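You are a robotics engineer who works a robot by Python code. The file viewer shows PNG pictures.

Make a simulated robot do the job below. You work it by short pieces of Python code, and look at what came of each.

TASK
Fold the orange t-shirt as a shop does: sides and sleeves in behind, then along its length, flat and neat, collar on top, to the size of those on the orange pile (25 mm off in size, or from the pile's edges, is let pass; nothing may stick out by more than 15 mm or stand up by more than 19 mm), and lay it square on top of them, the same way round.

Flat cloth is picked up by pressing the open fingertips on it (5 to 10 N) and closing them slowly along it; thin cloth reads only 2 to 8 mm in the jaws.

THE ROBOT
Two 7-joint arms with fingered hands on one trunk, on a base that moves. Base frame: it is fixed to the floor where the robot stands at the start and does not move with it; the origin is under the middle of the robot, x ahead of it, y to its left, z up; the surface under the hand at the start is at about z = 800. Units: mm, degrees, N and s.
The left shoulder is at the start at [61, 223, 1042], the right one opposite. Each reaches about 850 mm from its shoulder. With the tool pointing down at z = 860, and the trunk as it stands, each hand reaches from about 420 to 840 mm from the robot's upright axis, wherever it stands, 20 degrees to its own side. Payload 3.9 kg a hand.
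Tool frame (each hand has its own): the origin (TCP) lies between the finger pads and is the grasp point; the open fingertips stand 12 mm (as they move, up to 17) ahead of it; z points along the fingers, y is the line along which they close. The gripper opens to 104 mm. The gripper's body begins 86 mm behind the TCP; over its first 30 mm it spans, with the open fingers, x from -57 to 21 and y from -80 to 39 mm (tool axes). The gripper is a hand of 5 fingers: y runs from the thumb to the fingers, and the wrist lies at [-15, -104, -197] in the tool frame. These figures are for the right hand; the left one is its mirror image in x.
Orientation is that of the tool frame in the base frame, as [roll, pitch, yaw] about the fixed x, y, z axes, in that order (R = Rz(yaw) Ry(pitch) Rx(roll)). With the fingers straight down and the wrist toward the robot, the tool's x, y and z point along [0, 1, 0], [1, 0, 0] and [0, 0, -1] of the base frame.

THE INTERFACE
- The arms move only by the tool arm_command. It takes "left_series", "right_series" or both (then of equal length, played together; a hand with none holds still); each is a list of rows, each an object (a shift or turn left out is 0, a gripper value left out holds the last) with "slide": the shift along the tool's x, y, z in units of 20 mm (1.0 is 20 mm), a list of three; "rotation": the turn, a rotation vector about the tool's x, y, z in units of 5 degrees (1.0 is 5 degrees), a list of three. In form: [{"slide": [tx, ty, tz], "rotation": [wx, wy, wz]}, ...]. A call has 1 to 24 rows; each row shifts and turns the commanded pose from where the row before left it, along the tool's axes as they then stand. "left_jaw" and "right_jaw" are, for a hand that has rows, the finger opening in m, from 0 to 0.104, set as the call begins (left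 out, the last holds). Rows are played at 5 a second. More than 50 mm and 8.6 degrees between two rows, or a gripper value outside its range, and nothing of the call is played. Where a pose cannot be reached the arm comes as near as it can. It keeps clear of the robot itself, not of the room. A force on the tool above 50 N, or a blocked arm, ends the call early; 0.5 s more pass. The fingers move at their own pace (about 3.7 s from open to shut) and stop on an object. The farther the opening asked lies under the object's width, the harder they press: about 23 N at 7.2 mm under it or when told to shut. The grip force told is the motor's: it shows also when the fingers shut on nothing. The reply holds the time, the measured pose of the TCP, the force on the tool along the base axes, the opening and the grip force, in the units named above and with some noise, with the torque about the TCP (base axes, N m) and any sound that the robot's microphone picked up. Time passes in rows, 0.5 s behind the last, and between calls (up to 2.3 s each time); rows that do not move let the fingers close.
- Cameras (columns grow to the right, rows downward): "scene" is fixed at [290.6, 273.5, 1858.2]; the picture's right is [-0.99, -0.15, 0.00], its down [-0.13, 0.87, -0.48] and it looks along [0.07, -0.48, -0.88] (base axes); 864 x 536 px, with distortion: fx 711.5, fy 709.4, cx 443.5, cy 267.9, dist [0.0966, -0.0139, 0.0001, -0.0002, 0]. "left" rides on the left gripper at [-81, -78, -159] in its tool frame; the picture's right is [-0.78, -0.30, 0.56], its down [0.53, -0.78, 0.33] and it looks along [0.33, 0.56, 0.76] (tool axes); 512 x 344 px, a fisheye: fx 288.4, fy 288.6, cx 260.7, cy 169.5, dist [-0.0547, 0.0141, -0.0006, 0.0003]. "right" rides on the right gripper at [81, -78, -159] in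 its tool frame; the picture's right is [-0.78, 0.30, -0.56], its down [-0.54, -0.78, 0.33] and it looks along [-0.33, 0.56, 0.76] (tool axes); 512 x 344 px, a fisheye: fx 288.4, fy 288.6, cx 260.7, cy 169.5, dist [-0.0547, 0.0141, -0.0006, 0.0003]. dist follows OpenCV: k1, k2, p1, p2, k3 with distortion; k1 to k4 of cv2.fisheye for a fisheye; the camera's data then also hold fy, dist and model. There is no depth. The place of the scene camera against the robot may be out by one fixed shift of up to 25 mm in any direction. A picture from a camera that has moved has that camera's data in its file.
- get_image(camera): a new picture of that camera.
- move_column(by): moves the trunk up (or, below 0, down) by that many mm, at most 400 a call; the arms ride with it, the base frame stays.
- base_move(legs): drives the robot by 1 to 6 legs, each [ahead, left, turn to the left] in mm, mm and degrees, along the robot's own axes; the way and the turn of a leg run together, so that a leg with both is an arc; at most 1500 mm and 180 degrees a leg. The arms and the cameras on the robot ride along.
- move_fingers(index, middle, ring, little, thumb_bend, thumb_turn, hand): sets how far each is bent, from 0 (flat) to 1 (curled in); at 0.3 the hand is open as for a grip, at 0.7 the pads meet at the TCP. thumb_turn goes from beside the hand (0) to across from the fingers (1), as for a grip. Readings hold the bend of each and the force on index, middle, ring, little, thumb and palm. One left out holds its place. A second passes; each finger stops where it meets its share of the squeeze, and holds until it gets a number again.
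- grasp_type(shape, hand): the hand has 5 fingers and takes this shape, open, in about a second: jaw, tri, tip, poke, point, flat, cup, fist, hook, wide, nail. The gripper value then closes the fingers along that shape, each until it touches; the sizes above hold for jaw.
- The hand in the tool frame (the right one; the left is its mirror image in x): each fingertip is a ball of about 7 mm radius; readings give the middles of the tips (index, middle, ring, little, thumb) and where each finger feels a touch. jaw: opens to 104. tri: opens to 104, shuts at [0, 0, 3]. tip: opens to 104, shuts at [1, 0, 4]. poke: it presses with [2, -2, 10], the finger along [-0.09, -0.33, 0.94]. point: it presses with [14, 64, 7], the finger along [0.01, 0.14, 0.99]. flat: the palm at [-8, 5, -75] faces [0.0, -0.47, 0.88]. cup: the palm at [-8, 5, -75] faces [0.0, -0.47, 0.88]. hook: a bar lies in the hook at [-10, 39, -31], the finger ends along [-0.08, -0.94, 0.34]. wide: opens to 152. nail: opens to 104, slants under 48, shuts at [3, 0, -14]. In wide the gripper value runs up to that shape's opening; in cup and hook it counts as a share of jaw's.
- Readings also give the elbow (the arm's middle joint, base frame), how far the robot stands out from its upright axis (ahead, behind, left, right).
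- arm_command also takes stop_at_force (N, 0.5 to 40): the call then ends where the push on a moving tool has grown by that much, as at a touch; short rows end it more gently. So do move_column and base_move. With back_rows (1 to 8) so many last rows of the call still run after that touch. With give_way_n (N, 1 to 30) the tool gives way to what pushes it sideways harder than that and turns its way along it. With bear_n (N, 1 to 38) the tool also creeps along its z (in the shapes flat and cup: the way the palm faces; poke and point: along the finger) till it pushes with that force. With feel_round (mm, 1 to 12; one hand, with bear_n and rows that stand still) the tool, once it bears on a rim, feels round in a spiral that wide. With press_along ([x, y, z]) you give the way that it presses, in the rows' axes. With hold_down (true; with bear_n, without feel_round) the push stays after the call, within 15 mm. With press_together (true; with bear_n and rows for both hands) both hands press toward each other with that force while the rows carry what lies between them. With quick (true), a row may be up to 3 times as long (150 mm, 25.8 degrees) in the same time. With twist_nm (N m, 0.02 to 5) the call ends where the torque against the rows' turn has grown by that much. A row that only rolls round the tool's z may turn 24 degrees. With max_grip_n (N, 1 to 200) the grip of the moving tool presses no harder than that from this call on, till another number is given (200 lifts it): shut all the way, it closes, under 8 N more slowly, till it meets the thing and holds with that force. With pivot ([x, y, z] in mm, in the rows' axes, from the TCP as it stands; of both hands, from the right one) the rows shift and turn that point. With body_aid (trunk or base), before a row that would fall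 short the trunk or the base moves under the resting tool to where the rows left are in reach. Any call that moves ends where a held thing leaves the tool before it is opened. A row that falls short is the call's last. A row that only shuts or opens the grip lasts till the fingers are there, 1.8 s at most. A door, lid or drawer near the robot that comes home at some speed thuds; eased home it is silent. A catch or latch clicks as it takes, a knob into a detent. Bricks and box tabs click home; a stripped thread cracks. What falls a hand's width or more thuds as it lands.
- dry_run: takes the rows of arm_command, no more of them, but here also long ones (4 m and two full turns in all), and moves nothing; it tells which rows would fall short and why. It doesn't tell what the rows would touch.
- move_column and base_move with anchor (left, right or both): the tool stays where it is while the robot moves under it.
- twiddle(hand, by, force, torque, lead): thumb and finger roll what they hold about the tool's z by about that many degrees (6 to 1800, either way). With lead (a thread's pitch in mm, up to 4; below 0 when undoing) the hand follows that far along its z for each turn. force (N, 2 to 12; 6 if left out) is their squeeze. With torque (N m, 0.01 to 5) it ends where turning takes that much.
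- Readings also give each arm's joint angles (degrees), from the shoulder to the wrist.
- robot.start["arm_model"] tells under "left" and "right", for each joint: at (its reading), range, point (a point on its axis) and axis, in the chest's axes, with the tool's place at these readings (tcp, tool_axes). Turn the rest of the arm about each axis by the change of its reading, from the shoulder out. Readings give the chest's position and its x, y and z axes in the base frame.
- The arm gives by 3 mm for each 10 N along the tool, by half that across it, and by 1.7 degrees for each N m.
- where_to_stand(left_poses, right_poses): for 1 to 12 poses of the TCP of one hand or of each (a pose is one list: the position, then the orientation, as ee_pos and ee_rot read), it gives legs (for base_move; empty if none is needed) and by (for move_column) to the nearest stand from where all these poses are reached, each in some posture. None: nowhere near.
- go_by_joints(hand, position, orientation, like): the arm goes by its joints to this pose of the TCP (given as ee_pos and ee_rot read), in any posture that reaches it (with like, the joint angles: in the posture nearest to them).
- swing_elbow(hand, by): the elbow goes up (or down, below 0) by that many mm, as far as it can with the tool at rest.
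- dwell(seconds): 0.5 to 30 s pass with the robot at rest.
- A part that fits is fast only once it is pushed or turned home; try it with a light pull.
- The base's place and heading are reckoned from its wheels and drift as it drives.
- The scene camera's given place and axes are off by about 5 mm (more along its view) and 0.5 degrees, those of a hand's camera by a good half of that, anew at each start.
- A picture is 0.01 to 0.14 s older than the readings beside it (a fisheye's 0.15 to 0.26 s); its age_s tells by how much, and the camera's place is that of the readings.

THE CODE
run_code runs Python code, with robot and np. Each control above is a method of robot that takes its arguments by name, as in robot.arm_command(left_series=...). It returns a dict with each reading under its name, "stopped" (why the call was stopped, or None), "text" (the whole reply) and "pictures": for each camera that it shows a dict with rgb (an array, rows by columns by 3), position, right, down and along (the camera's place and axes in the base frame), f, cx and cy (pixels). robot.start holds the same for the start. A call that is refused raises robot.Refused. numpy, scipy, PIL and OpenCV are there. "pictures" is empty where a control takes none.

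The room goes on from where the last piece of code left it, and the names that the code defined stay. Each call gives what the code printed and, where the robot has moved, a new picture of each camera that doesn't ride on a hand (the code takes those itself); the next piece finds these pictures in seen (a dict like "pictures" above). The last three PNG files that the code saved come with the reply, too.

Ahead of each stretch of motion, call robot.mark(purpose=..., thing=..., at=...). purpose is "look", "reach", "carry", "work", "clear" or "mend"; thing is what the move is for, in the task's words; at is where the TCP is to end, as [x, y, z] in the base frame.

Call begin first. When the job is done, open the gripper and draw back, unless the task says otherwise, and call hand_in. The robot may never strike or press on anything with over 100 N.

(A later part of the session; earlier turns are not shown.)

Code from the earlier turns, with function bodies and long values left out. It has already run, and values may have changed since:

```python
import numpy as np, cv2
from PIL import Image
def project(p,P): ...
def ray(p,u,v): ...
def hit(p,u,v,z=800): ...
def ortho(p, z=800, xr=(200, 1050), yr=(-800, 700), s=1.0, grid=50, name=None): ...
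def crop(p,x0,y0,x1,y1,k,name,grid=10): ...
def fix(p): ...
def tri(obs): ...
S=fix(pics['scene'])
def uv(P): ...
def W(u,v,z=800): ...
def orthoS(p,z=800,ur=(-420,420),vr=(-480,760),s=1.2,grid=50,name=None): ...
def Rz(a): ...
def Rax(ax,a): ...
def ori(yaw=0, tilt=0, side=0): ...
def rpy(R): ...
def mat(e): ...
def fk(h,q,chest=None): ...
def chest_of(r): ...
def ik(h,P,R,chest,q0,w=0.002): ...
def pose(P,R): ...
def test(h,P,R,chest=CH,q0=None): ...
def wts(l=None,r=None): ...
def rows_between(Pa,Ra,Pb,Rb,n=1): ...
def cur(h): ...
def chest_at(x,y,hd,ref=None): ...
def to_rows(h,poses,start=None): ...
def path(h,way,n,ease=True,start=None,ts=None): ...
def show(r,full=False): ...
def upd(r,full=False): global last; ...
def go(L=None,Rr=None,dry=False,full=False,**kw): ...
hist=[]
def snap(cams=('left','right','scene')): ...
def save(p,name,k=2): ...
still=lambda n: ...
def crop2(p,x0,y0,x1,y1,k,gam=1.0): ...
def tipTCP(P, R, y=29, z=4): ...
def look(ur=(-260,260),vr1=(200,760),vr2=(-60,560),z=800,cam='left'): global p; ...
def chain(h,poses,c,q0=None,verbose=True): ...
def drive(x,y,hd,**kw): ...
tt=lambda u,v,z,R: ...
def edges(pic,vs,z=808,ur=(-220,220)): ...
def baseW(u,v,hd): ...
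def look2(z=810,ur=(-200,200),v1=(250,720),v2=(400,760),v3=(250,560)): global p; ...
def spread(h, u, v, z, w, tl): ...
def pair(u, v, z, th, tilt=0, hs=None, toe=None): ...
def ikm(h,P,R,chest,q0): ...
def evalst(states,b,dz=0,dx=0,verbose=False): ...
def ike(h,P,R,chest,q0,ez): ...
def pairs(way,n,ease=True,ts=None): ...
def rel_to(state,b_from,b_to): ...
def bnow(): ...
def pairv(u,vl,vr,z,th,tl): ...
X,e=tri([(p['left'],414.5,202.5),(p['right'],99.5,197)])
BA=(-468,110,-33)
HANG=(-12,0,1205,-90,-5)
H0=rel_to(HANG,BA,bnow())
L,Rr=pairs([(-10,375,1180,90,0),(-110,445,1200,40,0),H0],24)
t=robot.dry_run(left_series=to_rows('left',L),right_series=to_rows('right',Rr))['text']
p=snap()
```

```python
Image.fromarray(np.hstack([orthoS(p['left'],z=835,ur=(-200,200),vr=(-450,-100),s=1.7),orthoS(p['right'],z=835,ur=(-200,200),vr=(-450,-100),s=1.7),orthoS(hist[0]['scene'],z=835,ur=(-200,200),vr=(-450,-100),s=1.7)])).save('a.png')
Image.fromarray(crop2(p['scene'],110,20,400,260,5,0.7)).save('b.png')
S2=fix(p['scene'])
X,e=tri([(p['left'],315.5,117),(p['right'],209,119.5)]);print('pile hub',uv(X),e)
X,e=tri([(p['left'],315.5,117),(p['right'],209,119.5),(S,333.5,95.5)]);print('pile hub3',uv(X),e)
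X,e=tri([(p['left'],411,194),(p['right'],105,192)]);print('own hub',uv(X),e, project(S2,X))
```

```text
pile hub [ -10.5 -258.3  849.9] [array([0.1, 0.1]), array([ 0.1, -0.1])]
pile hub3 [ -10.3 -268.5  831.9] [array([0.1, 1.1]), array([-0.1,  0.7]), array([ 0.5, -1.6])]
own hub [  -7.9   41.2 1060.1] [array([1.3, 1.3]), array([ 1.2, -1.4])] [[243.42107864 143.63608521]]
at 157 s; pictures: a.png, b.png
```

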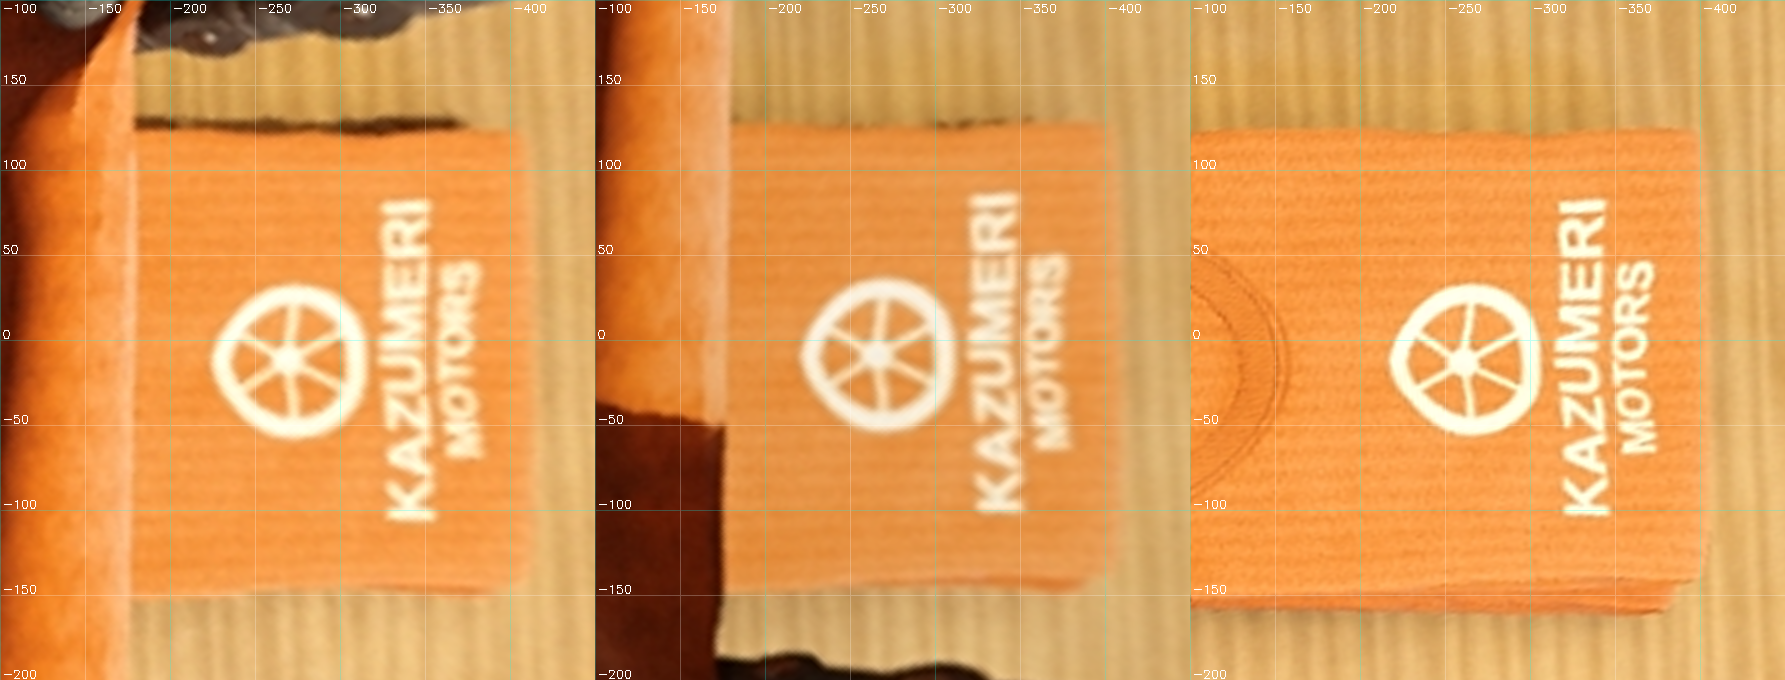

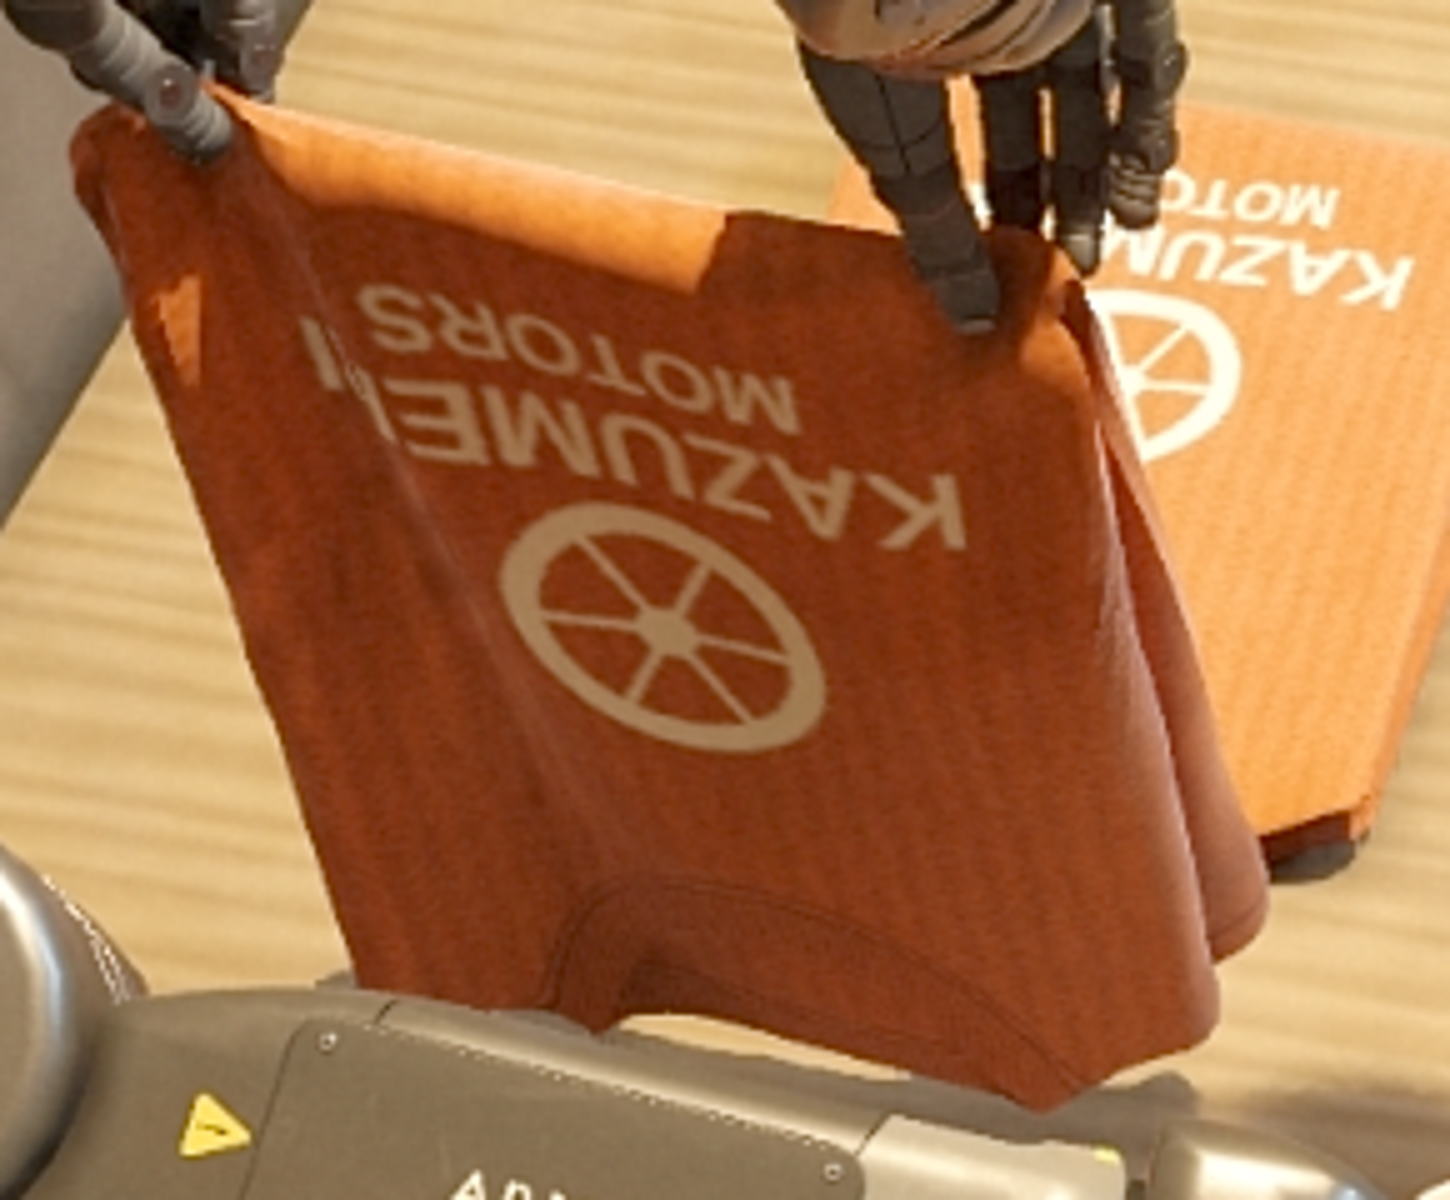

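```python
for z in (835,845,855): q=hit(S2,319,242,z);print(uv(q),np.linalg.norm(q-X))
robot.mark(purpose='carry',thing='orange t-shirt onto the orange pile',at=[float(x) for x in pair(-12,-398,850,-90,-25)[0][0]])
L,Rr=pairs([(-10,9.5,1205,-89.5,-5),(-12,2,1165,-90,-6),(-12,-25,1138,-90,-8)],8)
t=robot.dry_run(left_series=to_rows('left',L),right_series=to_rows('right',Rr))['text'];print(t)
if t.startswith('every row'):
    r=go(L,Rr)
    b=bnow();r=drive(*baseW(b[0],b[1]-75,b[2]));print(bnow())
    p=snap();save(p['left'],'a.png');save(p['right'],'b.png')
    Image.fromarray(crop2(p['scene'],110,0,440,260,4,0.7)).save('c.png')
```

```text
[-84.2  49.9 835. ] 237.87033158374055
[-87.5  55.3 845. ] 229.83521030552095
[-90.9  60.6 855. ] 222.1383987241551
every row is in reach
left fingertips at the last pose, as now bent (base frame): [[728.0, -397.0, 1131.0], [747.0, -398.0, 1135.0], [764.0, -400.0, 1137.0], [777.0, -409.0, 1148.0], [733.0, -385.0, 1137.0]]
right fingertips at the last pose, as now bent (base frame): [[543.0, -376.0, 1132.0], [525.0, -380.0, 1132.0], [508.0, -379.0, 1136.0], [494.0, -384.0, 1148.0], [533.0, -362.0, 1136.0]]
t 159.6 stopped None base [193.9, -204.5, -36.9]
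left uvz [  88.4  -25.3 1138.3] rot [-172.4, 1.9, -18.7] F [-0.7, 0.6, -0.1] w 0.0 grip 23.2 ff [0.1, 0.0, 0.0, 0.0, 0.1, 0.0] q [103.0, 36.8, -83.2, 69.5, 113.0, -83.5, -35.5]
right uvz [-113.7  -25.6 1138.2] rot [-172.4, -1.9, 9.1] F [0.3, 0.7, -0.9] w 0.0 grip 23.9 ff [0.1, 0.0, 0.1, 0.0, 0.0, 0.0] q [124.6, -1.7, -96.2, 94.5, 101.2, -101.3, 135.5]
t 161.4 stopped None base [188.1, -280.2, -37.1]
left uvz [  88.5  -98.4 1137.7] rot [-172.1, 1.8, -18.8] F [-0.3, 0.5, -1.1] w 0.0 grip 23.4 ff [0.0, 0.0, 0.0, 0.0, 0.0, 0.0] q [103.0, 36.7, -83.3, 69.5, 112.9, -83.6, -35.5]
right uvz [-113.4  -98.4 1138.1] rot [-172.1, -2.0, 8.9] F [-0.1, -0.1, -1.9] w 0.0 grip 23.2 ff [0.0, 0.0, 0.1, 0.0, 0.1, 0.1] q [124.5, -1.6, -96.1, 94.4, 101.3, -101.2, 135.6]
(np.float64(-467.9), np.float64(38.5), -32.2)
at 162 s; pictures: scene, a.png, b.png, c.png
```

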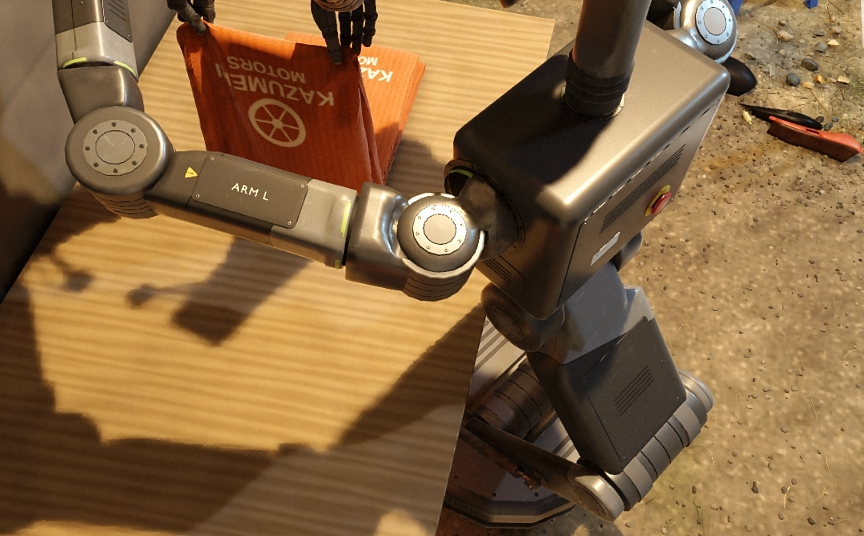

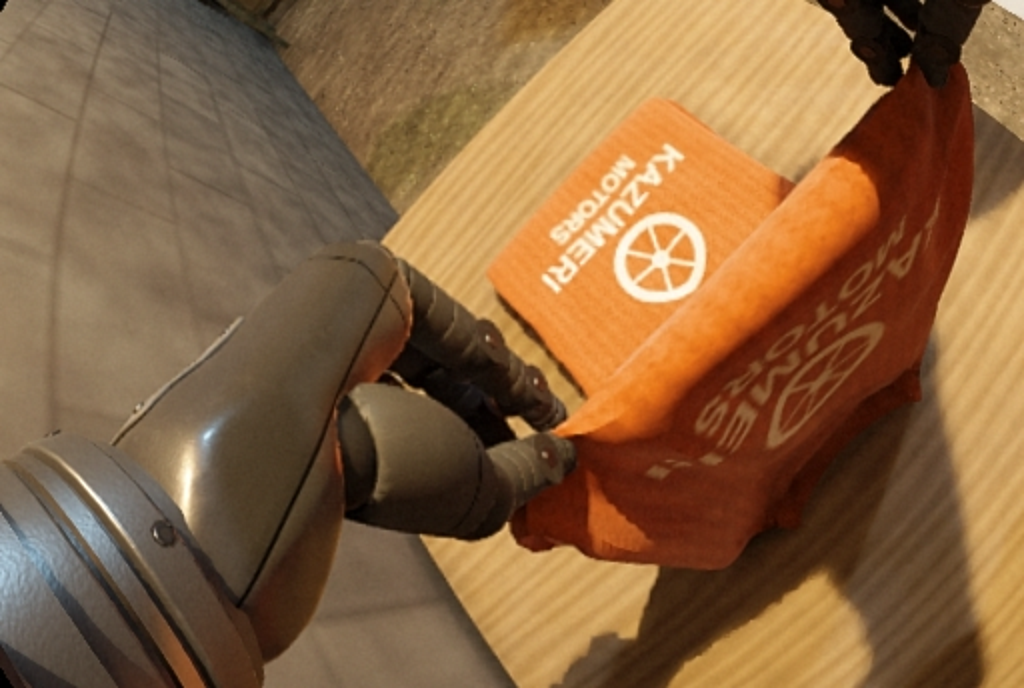

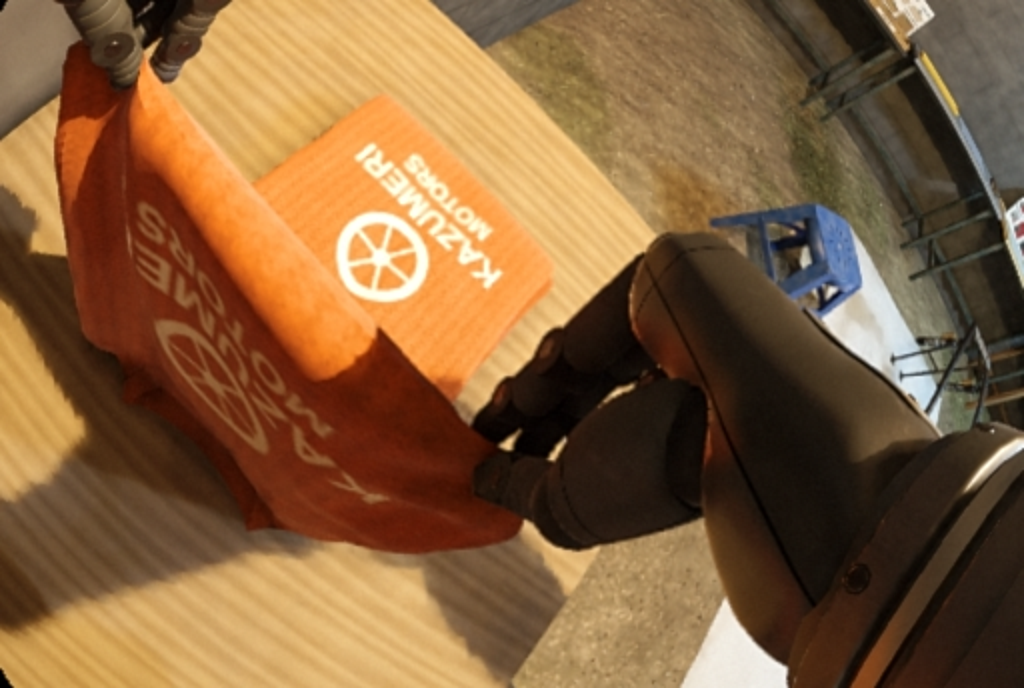

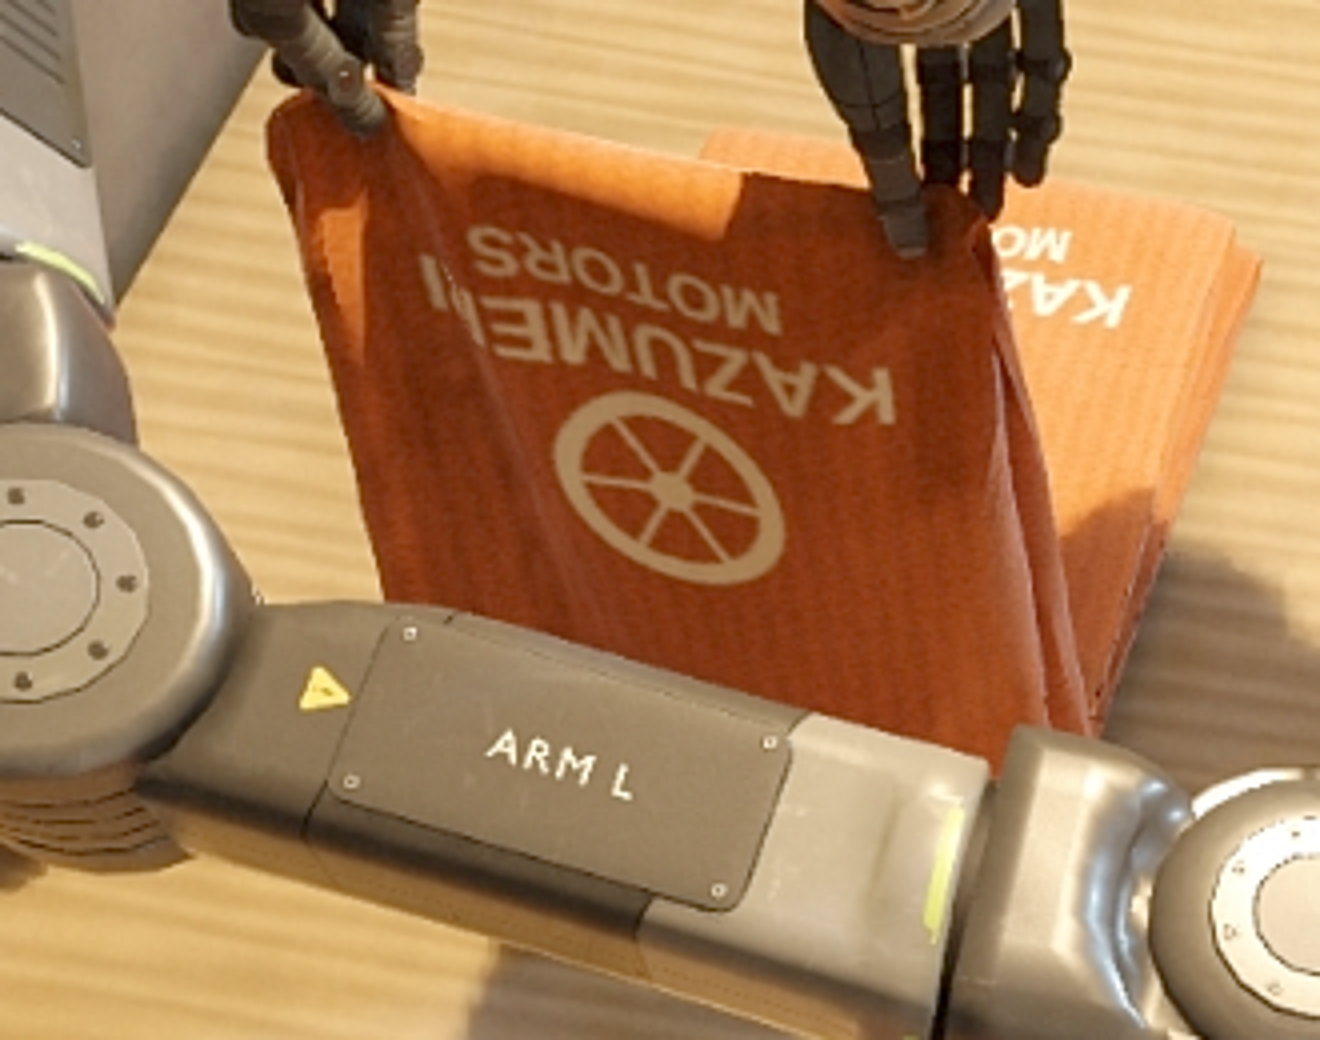

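```python
L,Rr=pairs([(-12.5,-98,1138,-90,-8),(-12,-150,1098,-90,-11),(-12,-228,1025,-90,-14)],12)
t=robot.dry_run(left_series=to_rows('left',L),right_series=to_rows('right',Rr))['text'];print(t)
BB=(-466,-128,-40)
print(evalst([(-12,-228,1025,-90,-14),(-12,-310,940,-90,-20),(-12,-398,852,-90,-25)],BB,verbose=True))
if t.startswith('every row'):
    r=go(L,Rr)
    p=snap();save(p['left'],'a.png');save(p['right'],'b.png')
    Image.fromarray(crop2(p['scene'],110,0,440,260,4,0.7)).save('c.png')
```

```text
every row is in reach
left fingertips at the last pose, as now bent (base frame): [[711.0, -598.0, 1017.0], [730.0, -599.0, 1021.0], [747.0, -603.0, 1023.0], [760.0, -612.0, 1033.0], [716.0, -587.0, 1024.0]]
right fingertips at the last pose, as now bent (base frame): [[526.0, -578.0, 1019.0], [508.0, -582.0, 1018.0], [492.0, -581.0, 1022.0], [477.0, -588.0, 1033.0], [516.0, -564.0, 1024.0]]
(-12, -228, 1025, -90, -14) [ 88.  55. -78.  86. 102. -81. -31.] 0 [107. -12. -96.  94.  88. -96. 141.] 0
(-12, -310, 940, -90, -20) [ 83.  37. -84.  69.  96. -77. -32.] 0 [  94.    3. -100.   98.   75.  -88.  134.] 0
(-12, -398, 852, -90, -25) [ 78.   8. -87.  25.  96. -75. -47.] 0 [  82.   15. -102.   92.   66.  -77.  120.] 0
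10
t 167.3 stopped None base [188.1, -279.9, -37.1]
left uvz [  89.5 -228.4 1025.2] rot [-166.3, 3.5, -18.3] F [-0.5, 0.0, -0.4] w 0.0 grip 23.0 ff [0.0, 0.0, 0.0, 0.1, 0.1, 0.0] q [93.6, 8.9, -86.0, 36.8, 106.3, -79.7, -43.6]
right uvz [-112.7 -228.5 1025. ] rot [-166.4, -3.5, 8.9] F [0.1, -0.1, -0.1] w 0.0 grip 23.0 ff [0.0, 0.1, 0.0, 0.1, 0.0, 0.0] q [112.1, 18.2, -107.4, 104.5, 86.1, -86.8, 129.0]
at 168 s; pictures: scene, a.png, b.png, c.png
```

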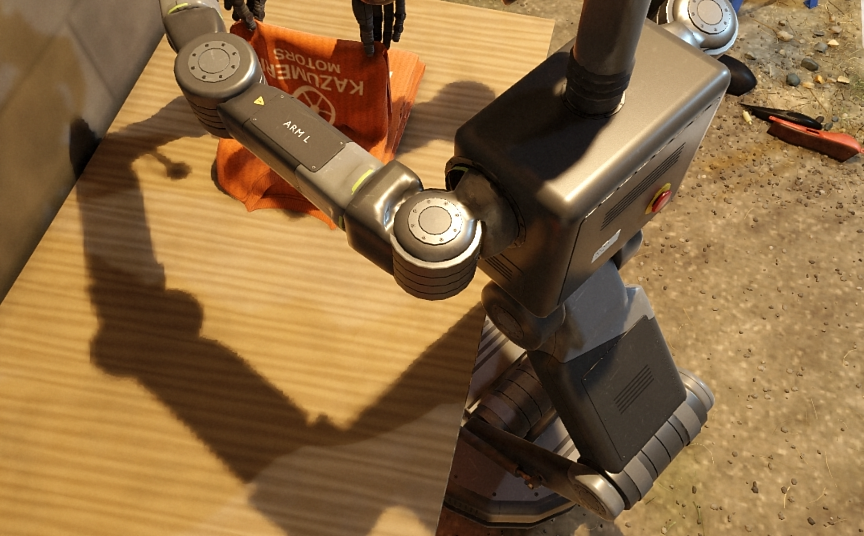

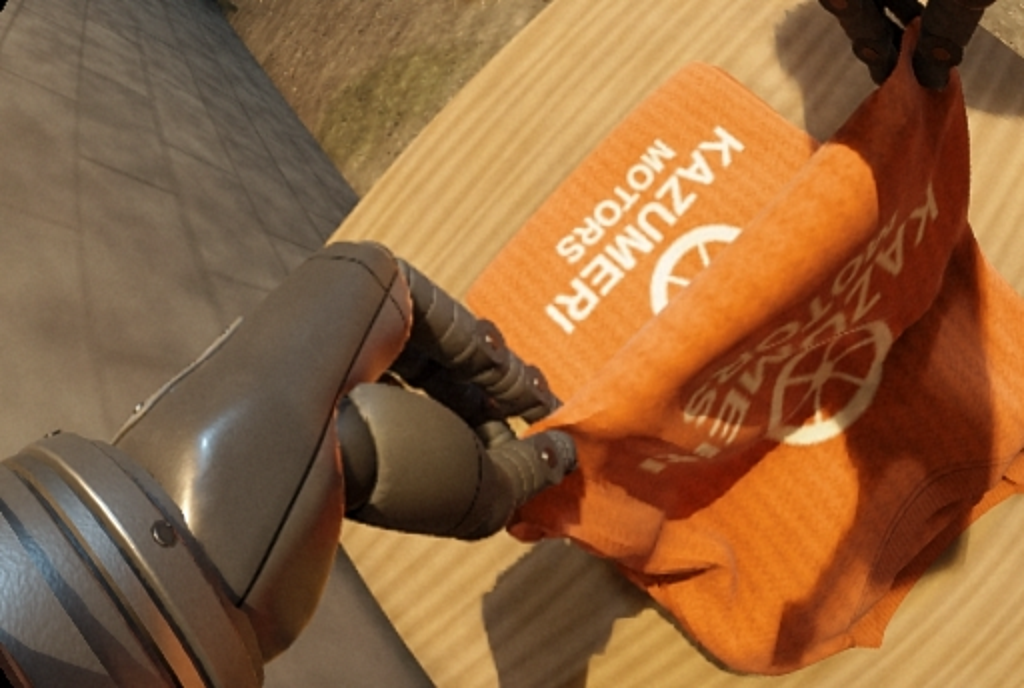

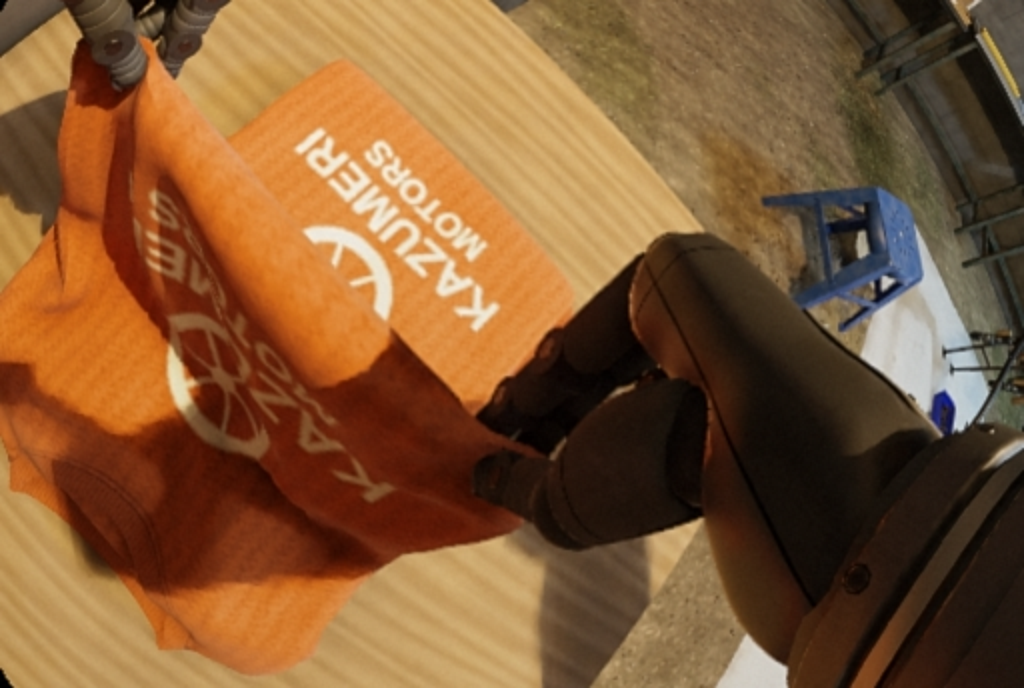

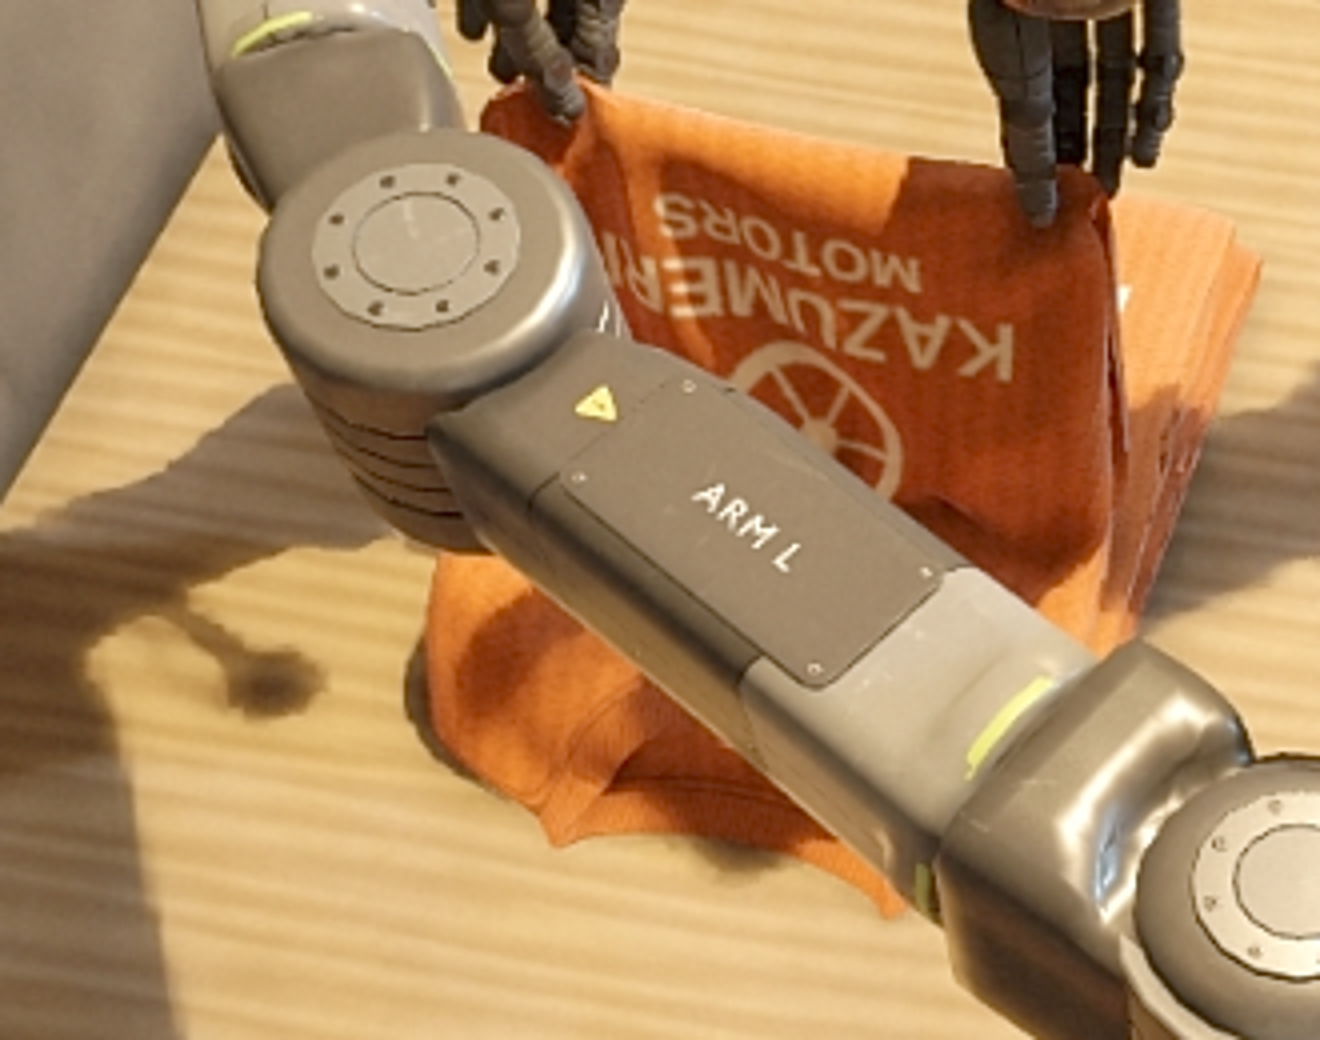

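```python
pm=p
BB=(-464,-135,-41)
r=drive(*baseW(*BB),anchor='both');print(bnow())
p=snap();save(p['left'],'a.png');save(p['right'],'b.png')
Image.fromarray(np.hstack([orthoS(pm['left'],z=830,ur=(-200,200),vr=(-450,30),s=1.3),orthoS(p['right'],z=830,ur=(-200,200),vr=(-450,30),s=1.3),orthoS(p['scene'],z=830,ur=(-200,200),vr=(-450,30),s=1.3)])).save('c.png')
```

```text
t 171.5 stopped None base [179.9, -446.3, -45.9]
left uvz [  88.8 -223.1 1024.7] rot [-166.5, 3.2, -18.7] F [-0.7, 0.2, -0.2] w 0.0 grip 23.4 ff [0.1, 0.0, 0.1, 0.0, 0.1, 0.0] q [95.0, 58.2, -88.7, 89.4, 106.8, -76.2, -31.9]
right uvz [-112.7 -222.3 1024.7] rot [-166.3, -3.3, 8.5] F [0.5, 0.4, -1.0] w 0.0 grip 23.1 ff [0.1, 0.1, 0.0, 0.0, 0.0, 0.1] q [112.1, -14.1, -99.3, 93.2, 92.4, -90.9, 141.3]
(np.float64(-461.9), np.float64(-127.7), -41.0)
at 172 s; pictures: scene, a.png, b.png, c.png
```

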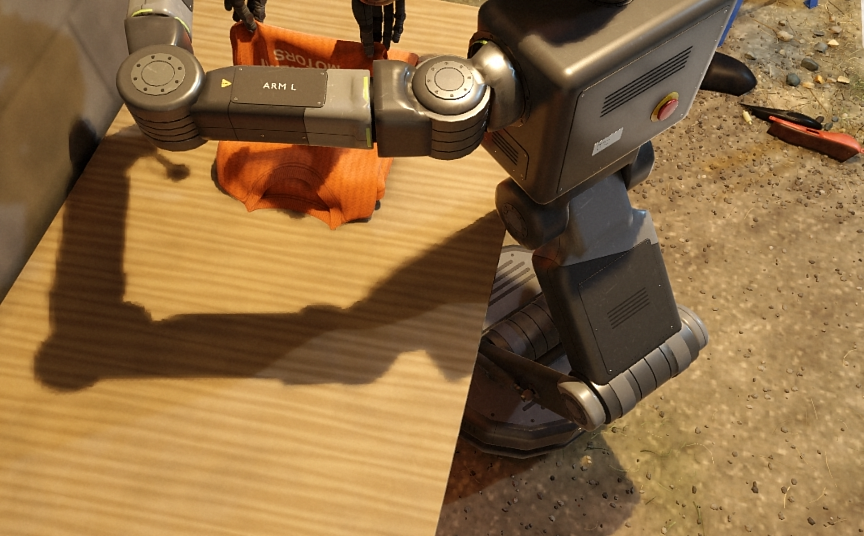

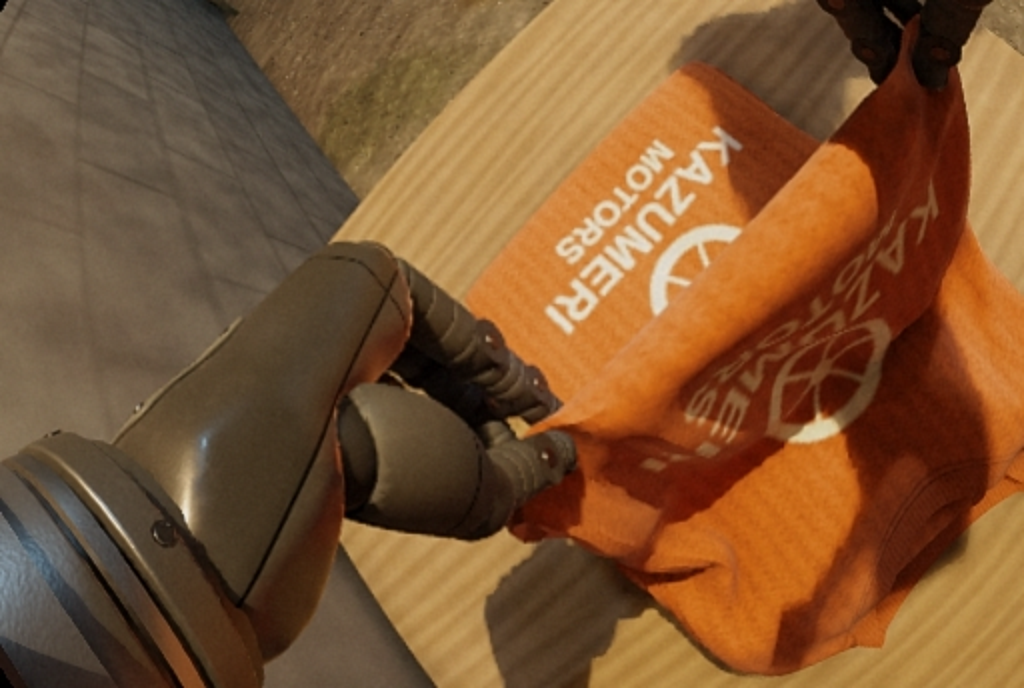

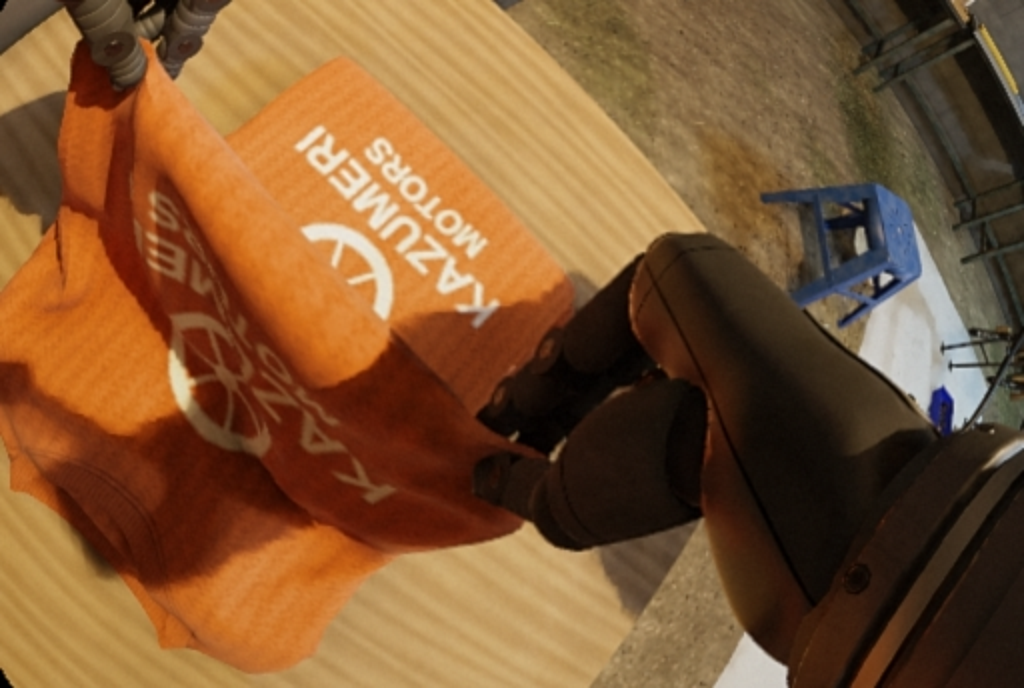

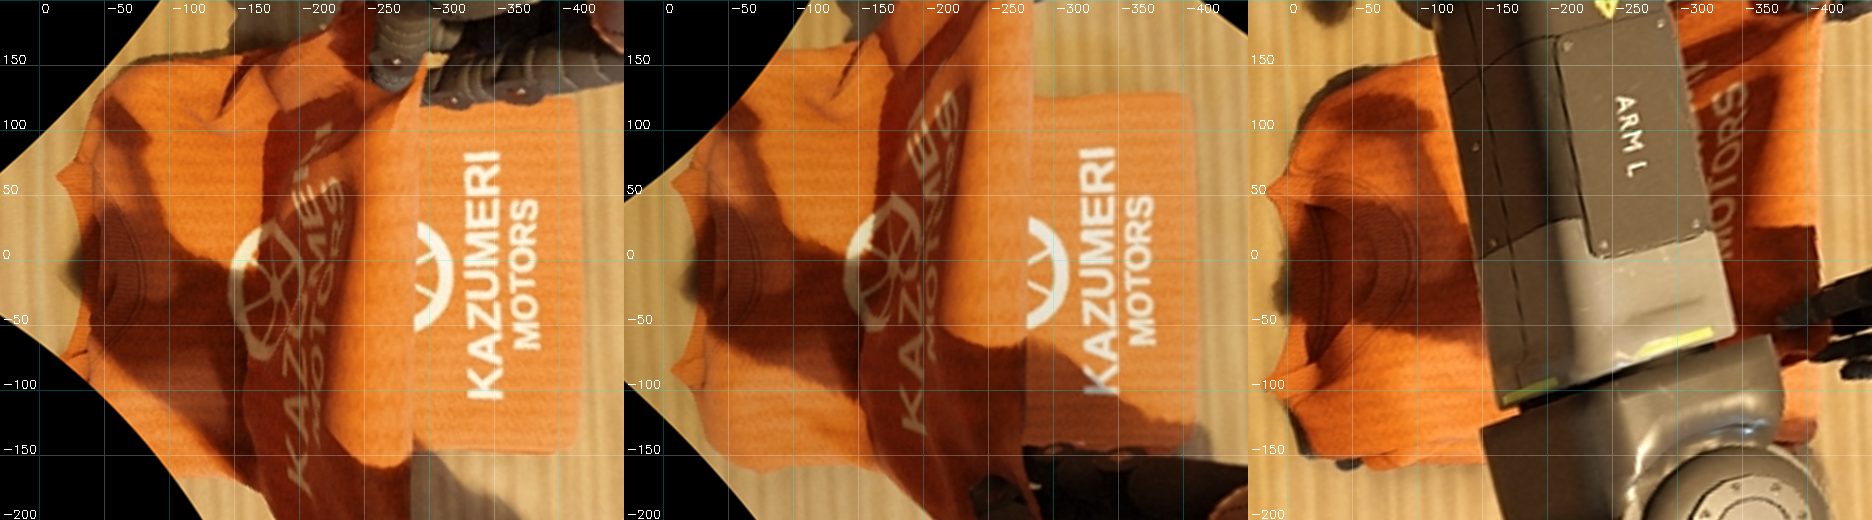

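```python
L,Rr=pairs([(-12,-223,1025,-90,-14),(-12,-305,945,-90,-20),(-12,-360,885,-90,-26),(-12,-383,865,-90,-28)],16)
t=robot.dry_run(left_series=to_rows('left',L),right_series=to_rows('right',Rr))['text'];print(t)
def look3(z=845):
    global p
    p=snap();save(p['left'],'a.png');save(p['right'],'b.png')
    ims=[]
    for c in('left','right','scene'):
        im=orthoS(p[c],z=z,ur=(-200,200),vr=(-460,10),s=1.3)
        pts=np.array([(-50,54),(-63,-15),(-52,-92),(-92,-149),(-403,-147),(-403,124),(-92,122)],float)
        q=np.stack([(10-pts[:,0])*1.3,(200-pts[:,1])*1.3],1).round().astype(np.int32)
        cv2.polylines(im,[q],True,(0,0,255),1);ims.append(im)
    Image.fromarray(np.hstack(ims)).save('c.png')
if t.startswith('every row'):
    r=go(L,Rr);look3()
```

```text
every row is in reach
left fingertips at the last pose, as now bent (base frame): [[697.0, -751.0, 856.0], [716.0, -753.0, 861.0], [733.0, -757.0, 862.0], [746.0, -768.0, 870.0], [702.0, -741.0, 866.0]]
right fingertips at the last pose, as now bent (base frame): [[512.0, -732.0, 859.0], [494.0, -735.0, 857.0], [478.0, -735.0, 860.0], [463.0, -744.0, 870.0], [502.0, -719.0, 868.0]]
t 176.1 stopped None base [179.9, -446.2, -45.9]
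left uvz [  88.8 -383.1  864.9] rot [-152.7, 6.5, -17.4] F [-0.3, 0.3, -0.2] w 0.0 grip 23.2 ff [0.0, 0.1, 0.0, 0.0, 0.1, 0.0] q [81.2, 15.1, -93.5, 37.5, 100.3, -75.2, -40.5]
right uvz [-113.1 -383.6  865.1] rot [-152.7, -6.4, 7.7] F [-0.4, 1.8, 0.3] w 0.0 grip 23.2 ff [0.0, 0.1, 0.0, 0.1, 0.1, 0.1] q [82.8, 13.6, -100.6, 92.6, 69.1, -76.9, 120.0]
at 176 s; pictures: scene, a.png, b.png, c.png
```

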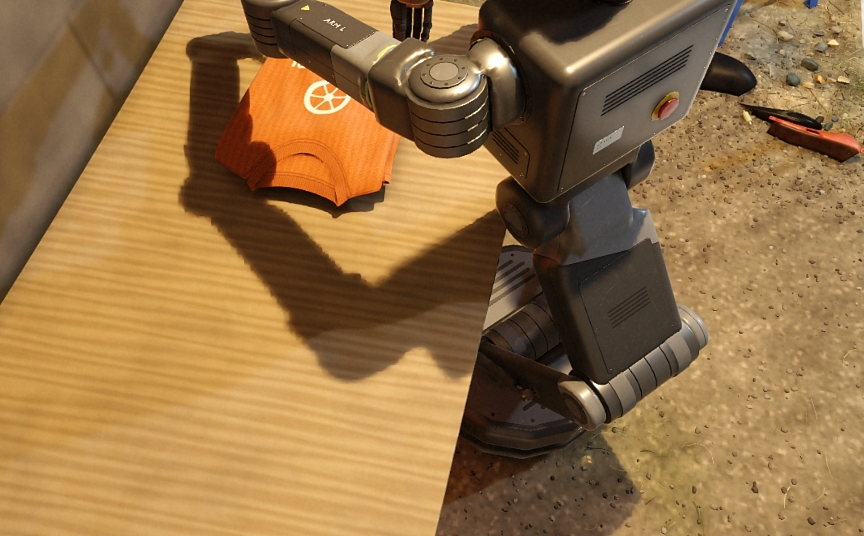

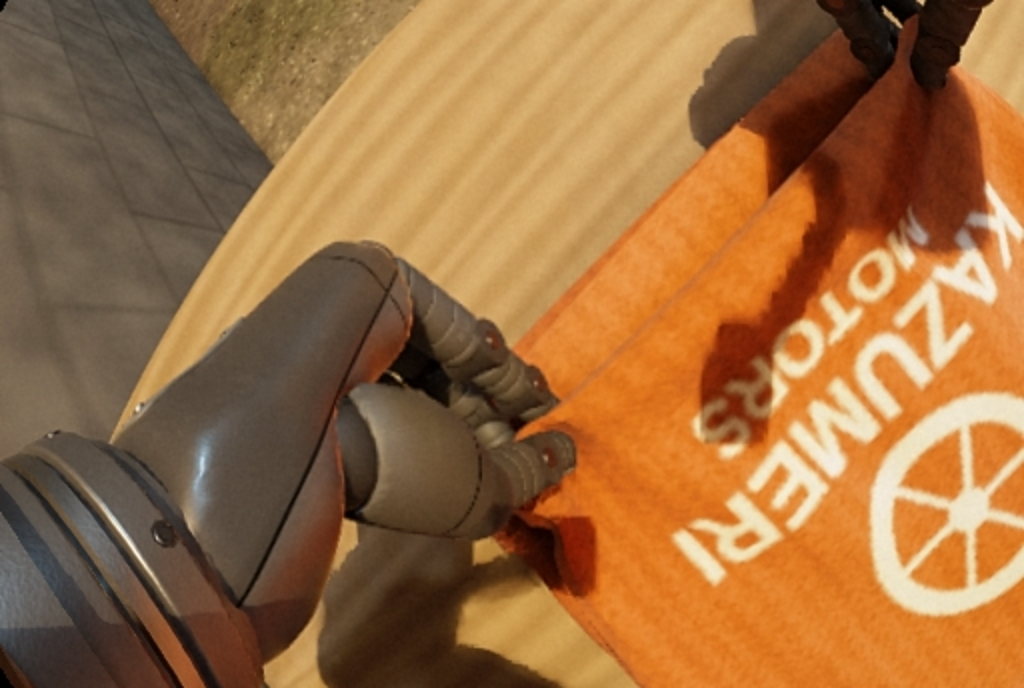

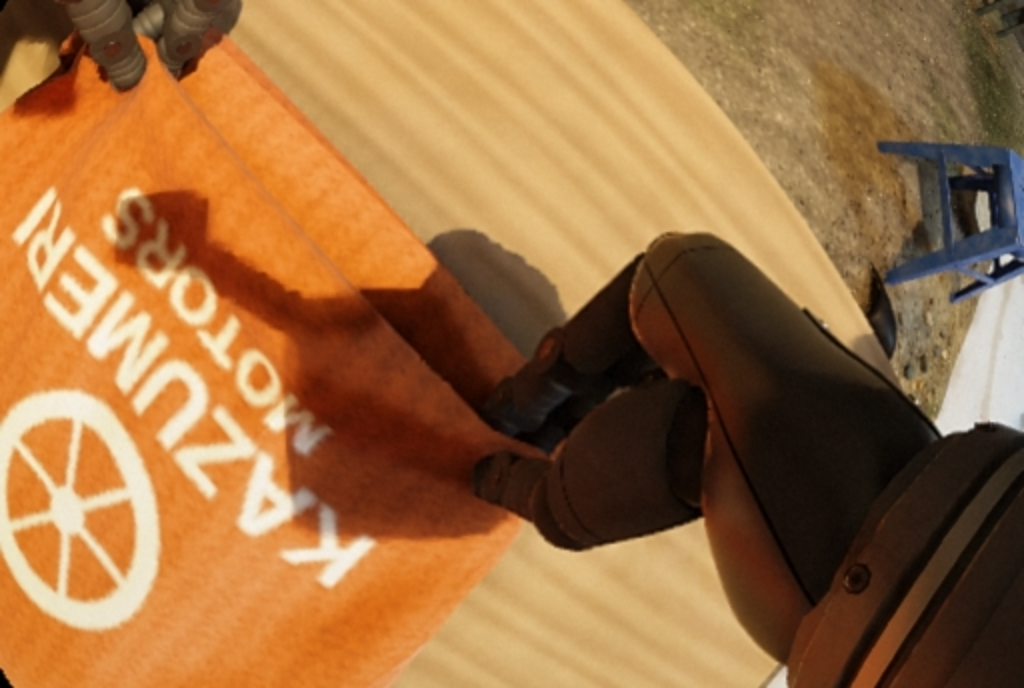

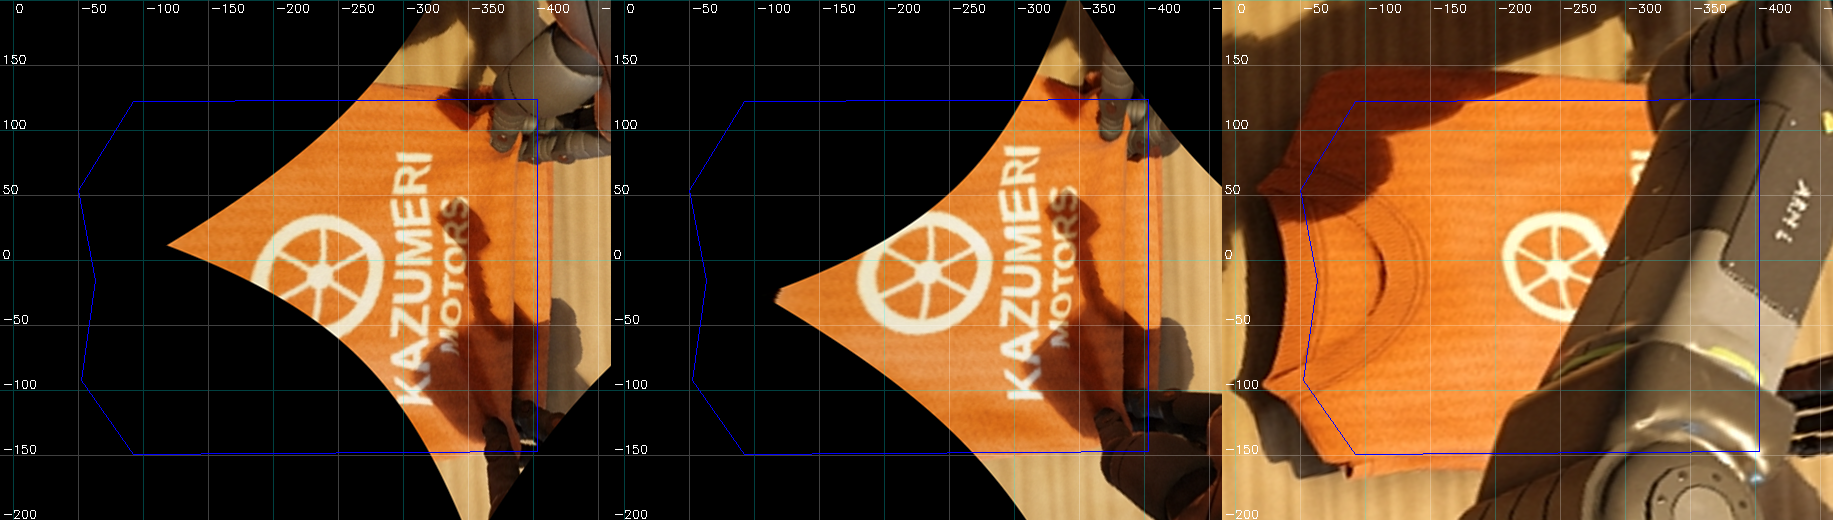

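```python
Image.fromarray(crop2(p['scene'],200,50,420,230,7,0.7)).save('z.png')
L,Rr=pairs([(-12,-383,865,-90,-28),(-13,-396,861,-90,-29),(-14,-404,857,-90,-30)],6)
t=robot.dry_run(left_series=to_rows('left',L),right_series=to_rows('right',Rr))['text'];print(t)
```

```text
every row is in reach
left fingertips at the last pose, as now bent (base frame): [[694.0, -771.0, 849.0], [712.0, -774.0, 853.0], [729.0, -777.0, 854.0], [742.0, -789.0, 861.0], [699.0, -762.0, 859.0]]
right fingertips at the last pose, as now bent (base frame): [[508.0, -752.0, 851.0], [491.0, -755.0, 849.0], [475.0, -755.0, 852.0], [459.0, -764.0, 861.0], [499.0, -740.0, 860.0]]
at 176 s; pictures: scene, z.png
```

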